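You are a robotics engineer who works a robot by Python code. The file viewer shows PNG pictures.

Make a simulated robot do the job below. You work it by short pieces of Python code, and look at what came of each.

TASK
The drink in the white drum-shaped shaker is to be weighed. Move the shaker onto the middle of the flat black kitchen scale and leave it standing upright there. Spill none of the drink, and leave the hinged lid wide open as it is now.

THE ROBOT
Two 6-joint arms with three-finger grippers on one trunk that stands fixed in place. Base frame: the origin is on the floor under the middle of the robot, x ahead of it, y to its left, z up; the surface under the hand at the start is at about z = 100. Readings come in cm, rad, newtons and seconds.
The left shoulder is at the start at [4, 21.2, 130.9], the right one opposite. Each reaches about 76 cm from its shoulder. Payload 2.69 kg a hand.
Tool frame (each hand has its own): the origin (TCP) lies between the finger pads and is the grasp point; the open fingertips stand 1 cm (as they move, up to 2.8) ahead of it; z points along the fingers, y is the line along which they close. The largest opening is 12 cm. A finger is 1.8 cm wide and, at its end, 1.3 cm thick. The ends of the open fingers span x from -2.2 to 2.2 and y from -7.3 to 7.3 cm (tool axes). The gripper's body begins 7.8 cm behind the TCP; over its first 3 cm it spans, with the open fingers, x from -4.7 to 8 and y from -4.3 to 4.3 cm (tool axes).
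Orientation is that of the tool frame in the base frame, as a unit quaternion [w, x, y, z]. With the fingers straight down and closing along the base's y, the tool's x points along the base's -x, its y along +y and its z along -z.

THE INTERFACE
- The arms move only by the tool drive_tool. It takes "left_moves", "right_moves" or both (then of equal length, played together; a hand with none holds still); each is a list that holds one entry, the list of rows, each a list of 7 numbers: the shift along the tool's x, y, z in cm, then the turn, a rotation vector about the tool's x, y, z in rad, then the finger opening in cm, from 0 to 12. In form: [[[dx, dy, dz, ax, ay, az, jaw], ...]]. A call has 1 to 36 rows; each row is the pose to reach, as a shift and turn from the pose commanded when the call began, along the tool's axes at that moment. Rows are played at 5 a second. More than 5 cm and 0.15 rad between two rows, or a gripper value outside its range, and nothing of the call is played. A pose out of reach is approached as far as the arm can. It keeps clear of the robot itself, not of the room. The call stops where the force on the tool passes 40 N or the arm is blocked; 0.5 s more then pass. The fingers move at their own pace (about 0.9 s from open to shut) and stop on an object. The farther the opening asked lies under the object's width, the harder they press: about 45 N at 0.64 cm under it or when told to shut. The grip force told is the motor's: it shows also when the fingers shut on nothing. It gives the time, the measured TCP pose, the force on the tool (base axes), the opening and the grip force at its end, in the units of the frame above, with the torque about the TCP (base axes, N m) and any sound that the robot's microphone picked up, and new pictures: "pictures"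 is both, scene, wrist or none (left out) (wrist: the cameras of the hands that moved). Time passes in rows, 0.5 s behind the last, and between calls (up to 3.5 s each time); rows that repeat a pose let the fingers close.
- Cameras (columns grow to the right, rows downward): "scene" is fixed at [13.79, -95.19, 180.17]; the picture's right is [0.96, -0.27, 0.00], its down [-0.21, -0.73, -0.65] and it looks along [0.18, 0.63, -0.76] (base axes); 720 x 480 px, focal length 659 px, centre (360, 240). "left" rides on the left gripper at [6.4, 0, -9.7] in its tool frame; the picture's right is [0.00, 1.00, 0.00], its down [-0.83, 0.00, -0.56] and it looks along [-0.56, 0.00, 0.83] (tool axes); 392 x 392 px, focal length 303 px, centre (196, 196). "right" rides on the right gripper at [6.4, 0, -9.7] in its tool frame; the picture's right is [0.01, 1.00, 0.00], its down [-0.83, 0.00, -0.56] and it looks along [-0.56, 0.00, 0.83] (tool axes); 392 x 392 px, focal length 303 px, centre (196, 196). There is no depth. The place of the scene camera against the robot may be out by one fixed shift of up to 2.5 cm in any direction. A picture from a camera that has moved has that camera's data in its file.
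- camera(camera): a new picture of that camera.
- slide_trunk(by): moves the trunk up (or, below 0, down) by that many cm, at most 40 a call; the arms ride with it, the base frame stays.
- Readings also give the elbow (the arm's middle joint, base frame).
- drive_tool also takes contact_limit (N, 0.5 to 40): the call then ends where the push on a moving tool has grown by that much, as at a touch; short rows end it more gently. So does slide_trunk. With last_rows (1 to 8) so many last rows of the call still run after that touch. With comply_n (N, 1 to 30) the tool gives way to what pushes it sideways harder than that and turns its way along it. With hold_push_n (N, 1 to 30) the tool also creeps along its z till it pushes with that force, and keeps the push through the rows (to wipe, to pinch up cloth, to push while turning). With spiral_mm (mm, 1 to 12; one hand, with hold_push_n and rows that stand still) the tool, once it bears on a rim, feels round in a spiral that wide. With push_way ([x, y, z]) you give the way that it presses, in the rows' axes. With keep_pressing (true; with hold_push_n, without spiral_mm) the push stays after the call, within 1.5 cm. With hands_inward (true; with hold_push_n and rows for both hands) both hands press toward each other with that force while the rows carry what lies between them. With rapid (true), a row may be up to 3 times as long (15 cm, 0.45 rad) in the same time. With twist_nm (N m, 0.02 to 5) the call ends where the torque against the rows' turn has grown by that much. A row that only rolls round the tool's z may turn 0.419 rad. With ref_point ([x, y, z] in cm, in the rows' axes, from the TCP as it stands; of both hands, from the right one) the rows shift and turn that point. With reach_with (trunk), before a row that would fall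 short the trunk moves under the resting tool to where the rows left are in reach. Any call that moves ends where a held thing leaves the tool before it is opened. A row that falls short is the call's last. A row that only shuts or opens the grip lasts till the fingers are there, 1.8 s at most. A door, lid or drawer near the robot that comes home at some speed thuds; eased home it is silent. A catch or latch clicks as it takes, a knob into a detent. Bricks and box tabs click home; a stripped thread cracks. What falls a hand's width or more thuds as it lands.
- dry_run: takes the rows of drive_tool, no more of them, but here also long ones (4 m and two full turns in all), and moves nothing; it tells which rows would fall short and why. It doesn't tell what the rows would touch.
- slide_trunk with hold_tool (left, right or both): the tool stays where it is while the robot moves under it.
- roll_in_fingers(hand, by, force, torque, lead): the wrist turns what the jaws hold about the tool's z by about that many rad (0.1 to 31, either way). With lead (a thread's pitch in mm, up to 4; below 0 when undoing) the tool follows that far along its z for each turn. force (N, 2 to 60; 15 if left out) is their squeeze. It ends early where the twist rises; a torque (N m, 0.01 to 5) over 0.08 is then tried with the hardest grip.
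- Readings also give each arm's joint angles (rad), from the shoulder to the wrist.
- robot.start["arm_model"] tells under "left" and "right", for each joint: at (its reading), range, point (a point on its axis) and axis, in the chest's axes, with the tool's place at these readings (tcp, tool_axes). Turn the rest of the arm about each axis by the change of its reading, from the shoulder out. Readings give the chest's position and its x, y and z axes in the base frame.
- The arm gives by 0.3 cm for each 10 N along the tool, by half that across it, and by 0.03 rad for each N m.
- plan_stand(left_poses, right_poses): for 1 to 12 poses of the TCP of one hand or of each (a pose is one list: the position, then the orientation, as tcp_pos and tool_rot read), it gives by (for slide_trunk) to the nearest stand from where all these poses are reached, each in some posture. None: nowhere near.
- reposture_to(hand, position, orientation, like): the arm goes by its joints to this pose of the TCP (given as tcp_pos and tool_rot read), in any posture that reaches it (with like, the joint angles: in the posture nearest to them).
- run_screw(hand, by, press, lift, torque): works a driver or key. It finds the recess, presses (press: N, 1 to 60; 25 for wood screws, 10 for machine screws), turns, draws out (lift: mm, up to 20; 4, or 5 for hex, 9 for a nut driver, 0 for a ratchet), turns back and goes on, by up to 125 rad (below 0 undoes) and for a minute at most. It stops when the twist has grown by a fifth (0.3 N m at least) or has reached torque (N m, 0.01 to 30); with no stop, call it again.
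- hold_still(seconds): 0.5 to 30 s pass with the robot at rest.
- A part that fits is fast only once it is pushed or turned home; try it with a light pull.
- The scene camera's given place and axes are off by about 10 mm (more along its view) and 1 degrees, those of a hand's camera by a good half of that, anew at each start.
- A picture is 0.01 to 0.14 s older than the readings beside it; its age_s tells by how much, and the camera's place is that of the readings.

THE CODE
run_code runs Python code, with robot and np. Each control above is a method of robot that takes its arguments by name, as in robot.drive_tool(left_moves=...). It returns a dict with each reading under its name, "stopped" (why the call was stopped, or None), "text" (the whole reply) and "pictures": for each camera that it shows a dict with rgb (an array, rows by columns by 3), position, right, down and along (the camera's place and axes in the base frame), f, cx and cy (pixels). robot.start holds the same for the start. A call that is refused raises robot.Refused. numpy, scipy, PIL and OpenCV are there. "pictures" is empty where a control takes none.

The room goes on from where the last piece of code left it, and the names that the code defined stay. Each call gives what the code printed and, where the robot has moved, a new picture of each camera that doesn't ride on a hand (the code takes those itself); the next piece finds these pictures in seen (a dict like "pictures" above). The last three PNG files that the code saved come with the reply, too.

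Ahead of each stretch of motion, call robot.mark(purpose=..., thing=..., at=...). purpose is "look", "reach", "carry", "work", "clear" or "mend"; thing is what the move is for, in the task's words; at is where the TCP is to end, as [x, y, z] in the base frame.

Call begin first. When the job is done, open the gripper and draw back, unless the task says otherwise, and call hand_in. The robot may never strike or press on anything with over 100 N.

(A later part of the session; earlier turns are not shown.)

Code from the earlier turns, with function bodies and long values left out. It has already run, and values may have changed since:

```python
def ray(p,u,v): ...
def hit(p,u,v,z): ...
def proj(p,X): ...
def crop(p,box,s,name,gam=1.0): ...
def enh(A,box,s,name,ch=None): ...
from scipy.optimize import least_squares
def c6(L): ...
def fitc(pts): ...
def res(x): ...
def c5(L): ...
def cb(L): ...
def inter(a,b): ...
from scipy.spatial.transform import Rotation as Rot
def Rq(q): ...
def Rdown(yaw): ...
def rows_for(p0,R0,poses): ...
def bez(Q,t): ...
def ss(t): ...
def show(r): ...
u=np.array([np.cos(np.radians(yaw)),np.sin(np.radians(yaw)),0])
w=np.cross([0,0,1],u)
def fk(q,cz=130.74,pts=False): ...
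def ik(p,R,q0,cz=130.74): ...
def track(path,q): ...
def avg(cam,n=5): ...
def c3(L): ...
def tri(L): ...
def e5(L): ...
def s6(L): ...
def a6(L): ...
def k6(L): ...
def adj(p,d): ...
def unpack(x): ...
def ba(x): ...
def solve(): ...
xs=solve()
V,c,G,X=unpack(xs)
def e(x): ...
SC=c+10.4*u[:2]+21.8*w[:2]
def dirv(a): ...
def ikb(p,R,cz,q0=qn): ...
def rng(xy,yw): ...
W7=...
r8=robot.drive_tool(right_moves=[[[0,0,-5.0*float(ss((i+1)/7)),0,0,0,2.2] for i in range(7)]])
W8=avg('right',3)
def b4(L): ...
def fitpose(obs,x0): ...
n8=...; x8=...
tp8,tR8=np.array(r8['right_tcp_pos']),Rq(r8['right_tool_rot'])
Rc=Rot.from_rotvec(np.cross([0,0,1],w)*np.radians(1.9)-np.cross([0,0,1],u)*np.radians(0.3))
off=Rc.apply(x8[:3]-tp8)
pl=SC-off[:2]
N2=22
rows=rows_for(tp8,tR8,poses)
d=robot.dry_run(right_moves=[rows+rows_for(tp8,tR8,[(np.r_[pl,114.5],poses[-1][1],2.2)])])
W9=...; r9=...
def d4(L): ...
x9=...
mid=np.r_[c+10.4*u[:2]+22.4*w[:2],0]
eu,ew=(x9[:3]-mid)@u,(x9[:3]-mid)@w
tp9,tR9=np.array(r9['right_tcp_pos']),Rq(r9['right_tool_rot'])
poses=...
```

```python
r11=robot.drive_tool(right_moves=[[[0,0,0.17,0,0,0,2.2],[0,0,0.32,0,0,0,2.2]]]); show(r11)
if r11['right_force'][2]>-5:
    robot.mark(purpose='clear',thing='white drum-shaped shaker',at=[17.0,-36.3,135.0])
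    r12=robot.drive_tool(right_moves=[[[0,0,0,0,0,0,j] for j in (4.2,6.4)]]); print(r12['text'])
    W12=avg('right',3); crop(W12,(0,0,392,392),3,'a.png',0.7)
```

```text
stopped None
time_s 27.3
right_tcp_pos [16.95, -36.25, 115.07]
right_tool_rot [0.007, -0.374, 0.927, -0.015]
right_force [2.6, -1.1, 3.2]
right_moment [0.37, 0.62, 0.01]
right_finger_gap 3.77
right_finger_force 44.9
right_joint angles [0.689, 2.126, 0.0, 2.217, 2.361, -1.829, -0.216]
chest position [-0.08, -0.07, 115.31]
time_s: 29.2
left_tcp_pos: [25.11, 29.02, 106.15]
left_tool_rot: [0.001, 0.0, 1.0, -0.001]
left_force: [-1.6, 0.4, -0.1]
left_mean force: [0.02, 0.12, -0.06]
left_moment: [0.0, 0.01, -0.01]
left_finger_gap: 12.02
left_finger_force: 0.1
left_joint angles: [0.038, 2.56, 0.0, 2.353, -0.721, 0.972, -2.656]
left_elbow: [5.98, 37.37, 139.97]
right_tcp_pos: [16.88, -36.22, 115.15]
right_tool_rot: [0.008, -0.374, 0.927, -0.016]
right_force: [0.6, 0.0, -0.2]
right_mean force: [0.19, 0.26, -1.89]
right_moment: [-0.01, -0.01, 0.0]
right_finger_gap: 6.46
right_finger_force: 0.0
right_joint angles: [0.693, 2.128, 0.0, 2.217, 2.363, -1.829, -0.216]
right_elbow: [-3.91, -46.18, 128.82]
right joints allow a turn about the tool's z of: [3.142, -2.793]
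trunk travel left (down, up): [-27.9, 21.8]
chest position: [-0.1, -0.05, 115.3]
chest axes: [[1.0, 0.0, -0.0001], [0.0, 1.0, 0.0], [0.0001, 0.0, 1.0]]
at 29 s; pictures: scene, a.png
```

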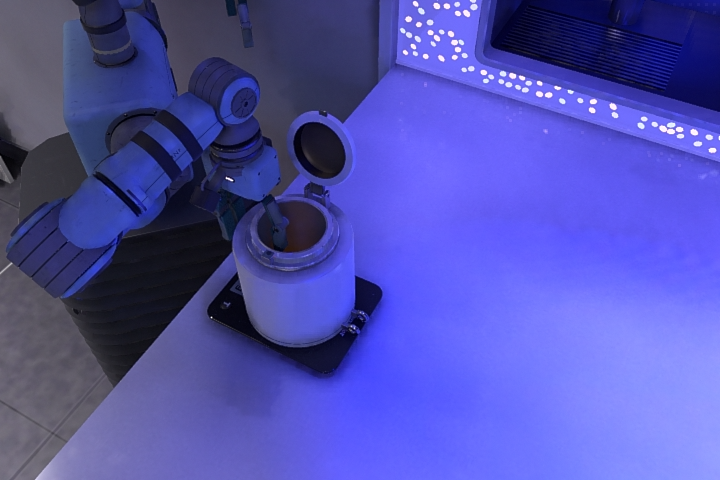

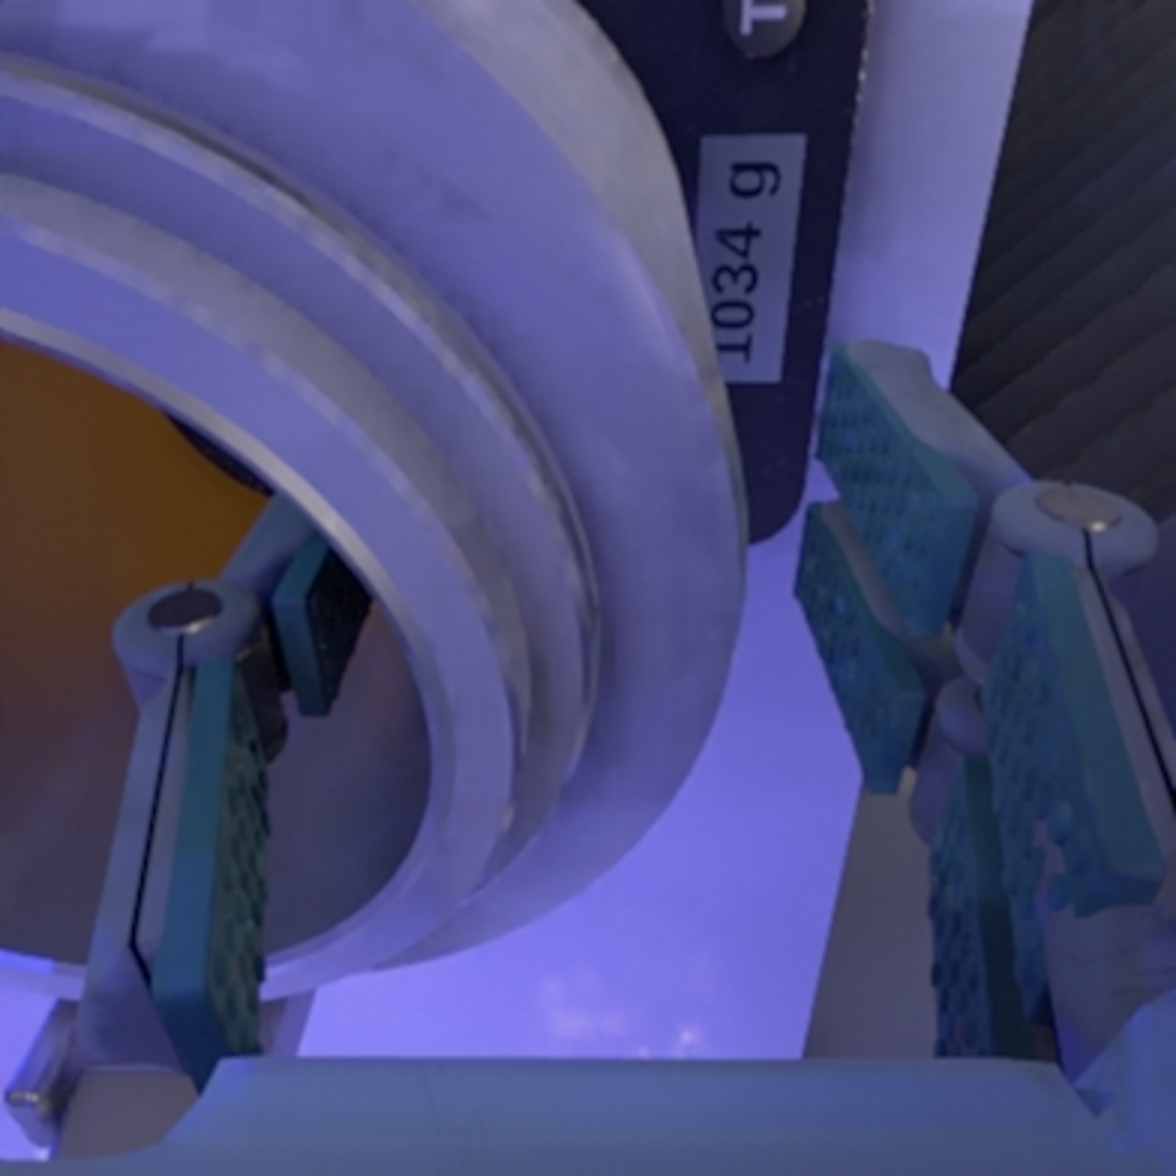

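```python
end=np.array([15.5,-34.8,135.5])
robot.mark(purpose='clear',thing='white drum-shaped shaker',at=end.tolist())
r13=robot.slide_trunk(by=15.4); show(r13)
tp13,tR13=np.array(r13['right_tcp_pos']),Rq(r13['right_tool_rot'])
rows=rows_for(tp13,tR13,[(tp13+(end-tp13)*ss((i+1)/4),tR13,6.4+5.6*(i+1)/4) for i in range(4)])
d=robot.dry_run(right_moves=[rows]); print(d['text'])
if r13['stopped'] is None and 'fall short' not in d['text']:
    r14=robot.drive_tool(right_moves=[rows]); show(r14)
W14=avg('right',3); crop(W14,(0,0,392,392),3,'a.png',0.7)
S14=avg('scene',3); crop(S14,(180,90,420,390),4,'b.png',0.6);
```

```text
stopped None
time_s 31.6
right_tcp_pos [16.99, -36.3, 130.53]
right_tool_rot [0.007, -0.374, 0.927, -0.016]
right_force [-0.5, -1.0, -0.8]
right_moment [-0.01, -0.02, 0.0]
right_finger_gap 6.46
right_finger_force 0.0
right_joint angles [0.695, 2.122, 0.0, 2.22, 2.36, -1.831, -0.213]
chest position [0.21, 0.12, 130.69]
every row is in reach
stopped None
time_s 32.9
right_tcp_pos [15.42, -34.61, 135.59]
right_tool_rot [0.01, -0.374, 0.927, -0.014]
right_force [-0.5, 0.0, 0.0]
right_moment [0.03, 0.02, -0.01]
right_finger_gap 12.0
right_finger_force 0.1
right_joint angles [0.646, 2.424, 0.0, 2.091, 2.545, -1.777, -0.431]
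chest position [0.19, 0.12, 130.68]
at 33 s; pictures: scene, a.png, b.png
```

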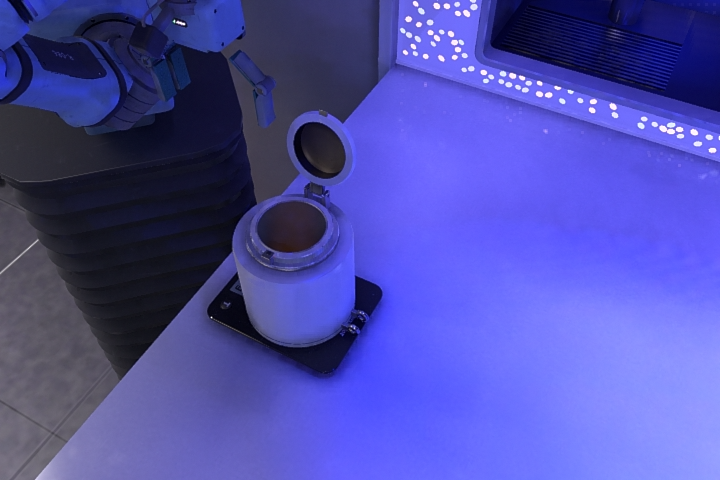

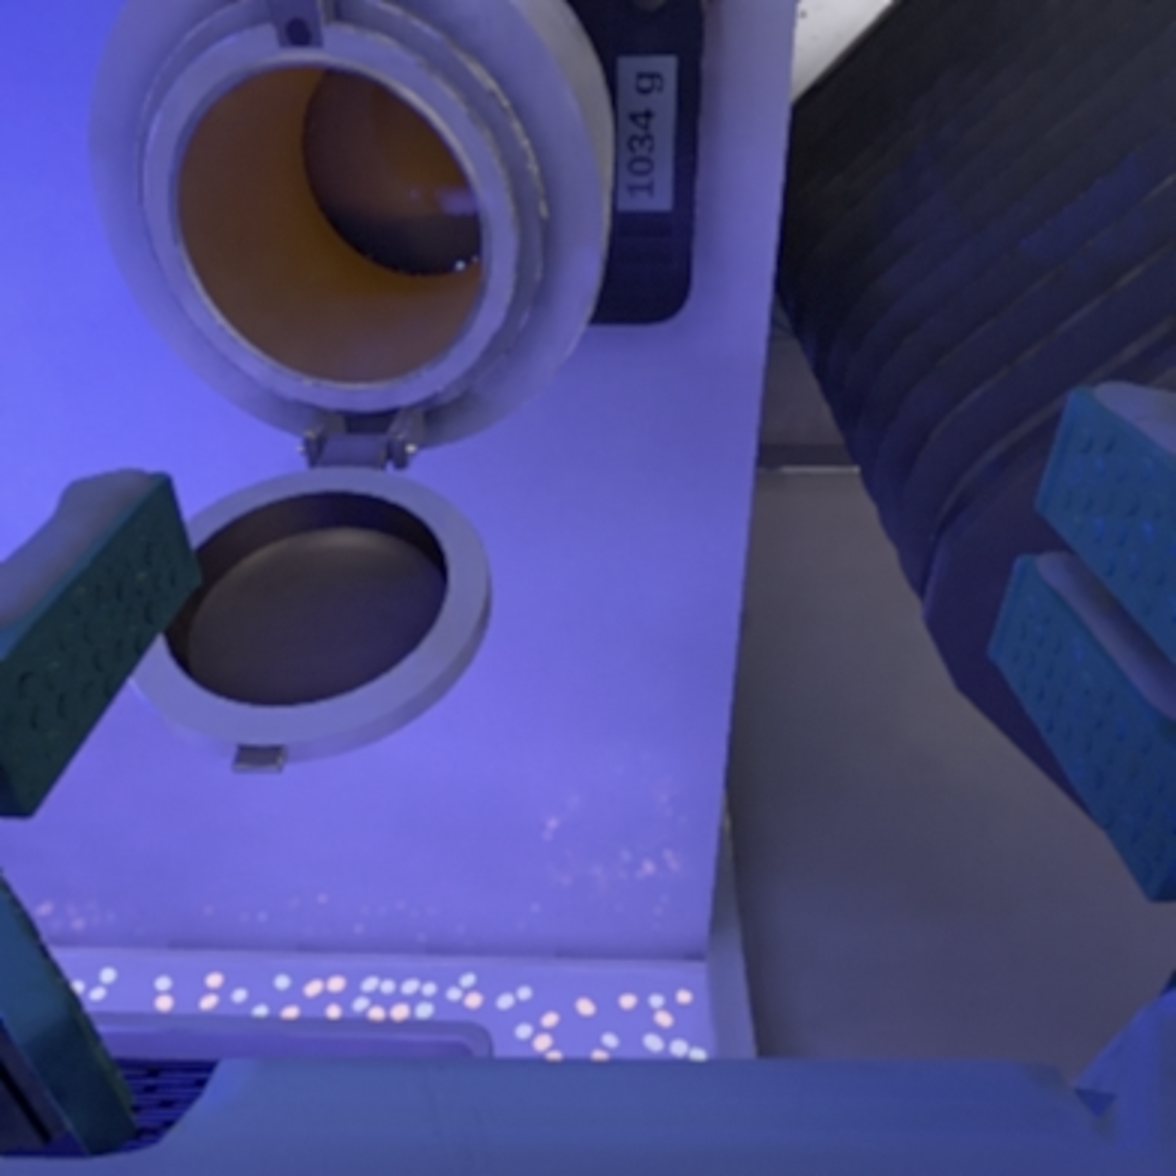

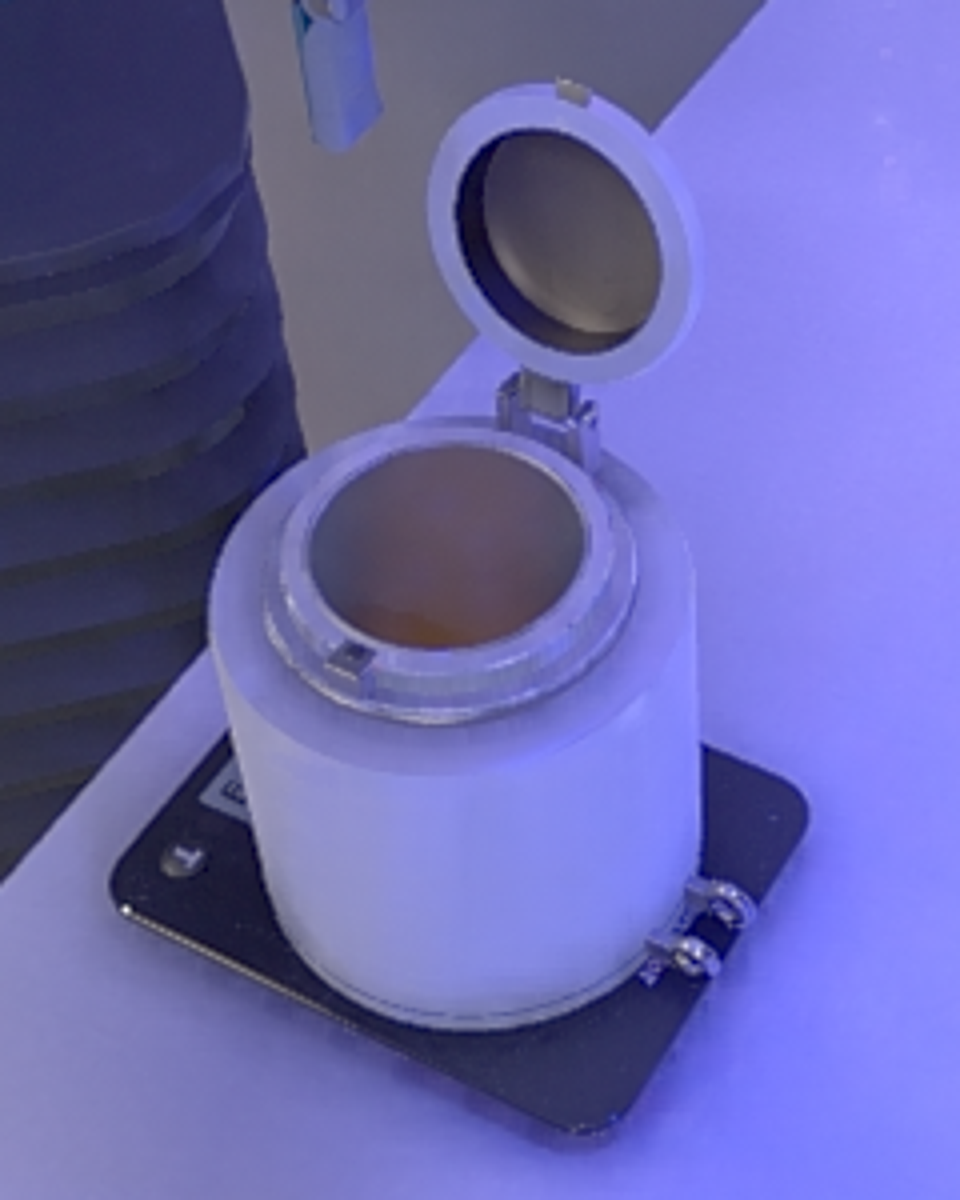

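```python
def g4(L): return np.array(L,float)/4+[180,90]
Wf=adj(W14,xs[6:12])
xf,nf=fitpose([(V['S'],16.32,4.42,g4([(450,447),(530,465),(572,503),(584,545),(560,598),(505,635),(440,648),(385,642),(328,605),(310,555)])),
 (V['S'],0.2,7.87,g4([(268,915),(300,968),(355,1005),(415,1025),(475,1031),(545,1019),(600,995),(635,968)])),
 (Wf,16.32,4.42,c3([(178,200),(205,105),(300,67),(400,98),(462,170),(483,250),(450,340),(350,383),(250,345),(198,275)]))],[21,-41,102,0,0])
print('off middle',(xf[:3]-mid)@u,(xf[:3]-mid)@w)
T_,e_=tri([(Wf,c3([(258,768)])[0]),(V['S'],g4([(570,98)])[0])]); print('lid tab u,h',(T_-xf[:3])@u,(T_-xf[:3])[2],'(was 7.8, 29.3)',e_)
```

```text
base [ 21.06 -40.86 101.88] lean to u,w deg [1.26 0.08] rms 0.06769844783575174
off middle 0.0067605601252074795 -0.48514058496990536
lid tab u,h 9.278269967904297 28.314615459610323 (was 7.8, 29.3) [array([ 0.2, -2.1]), array([ 0.4, -1.1])]
at 33 s; pictures: none, as the robot has not moved
```

```python
def lidfit(obs,base):
    def e(x):
        a=x[3]; uu=np.r_[dirv(x[4]),0]; n=-uu*np.sin(a)-np.array([0,0,1])*np.cos(a); out=[]
        for p,Q in obs:
            for q in Q:
                o,d=ray(p,*q); out.append(np.linalg.norm(o+d*((x[:3]-o)@n)/(d@n)-x[:3])-x[5])
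        return out
    s=least_squares(e,np.r_[base+8*u+[0,0,24],1.8,44,3.7]); print('centre u,h',round((s.x[:3]-base)@u,2),round((s.x[:3]-base)[2],2),'angle',round(np.degrees(s.x[3]),1),'r',round(s.x[5],2),'rms',round(np.std(s.fun),3))
lidfit([(V['S'],c5([(495,240),(530,165),(620,136),(720,168),(795,250),(818,330),(785,408),(700,437),(600,405),(525,330)])+.4),(V['W1'],c3([(373,765),(420,660),(560,603),(695,665),(742,765),(690,875),(555,926),(420,872)]))],np.r_[c,100.05])
lidfit([(V['S'],g4([(455,210),(478,152),(540,128),(605,155),(650,215),(663,275),(642,332),(585,354),(520,330),(472,272)])),(Wf,c3([(225,530),(330,492),(415,520),(447,580),(400,660),(285,705),(200,685),(168,640)]))],xf[:3])
```

```text
centre u,h 7.24 23.57 angle 104.1 r 3.8 rms 0.039
centre u,h 7.89 23.26 angle 105.0 r 3.79 rms 0.082
at 33 s; pictures: none, as the robot has not moved
```

Request:
hand_in()

```text
Handed in.
```

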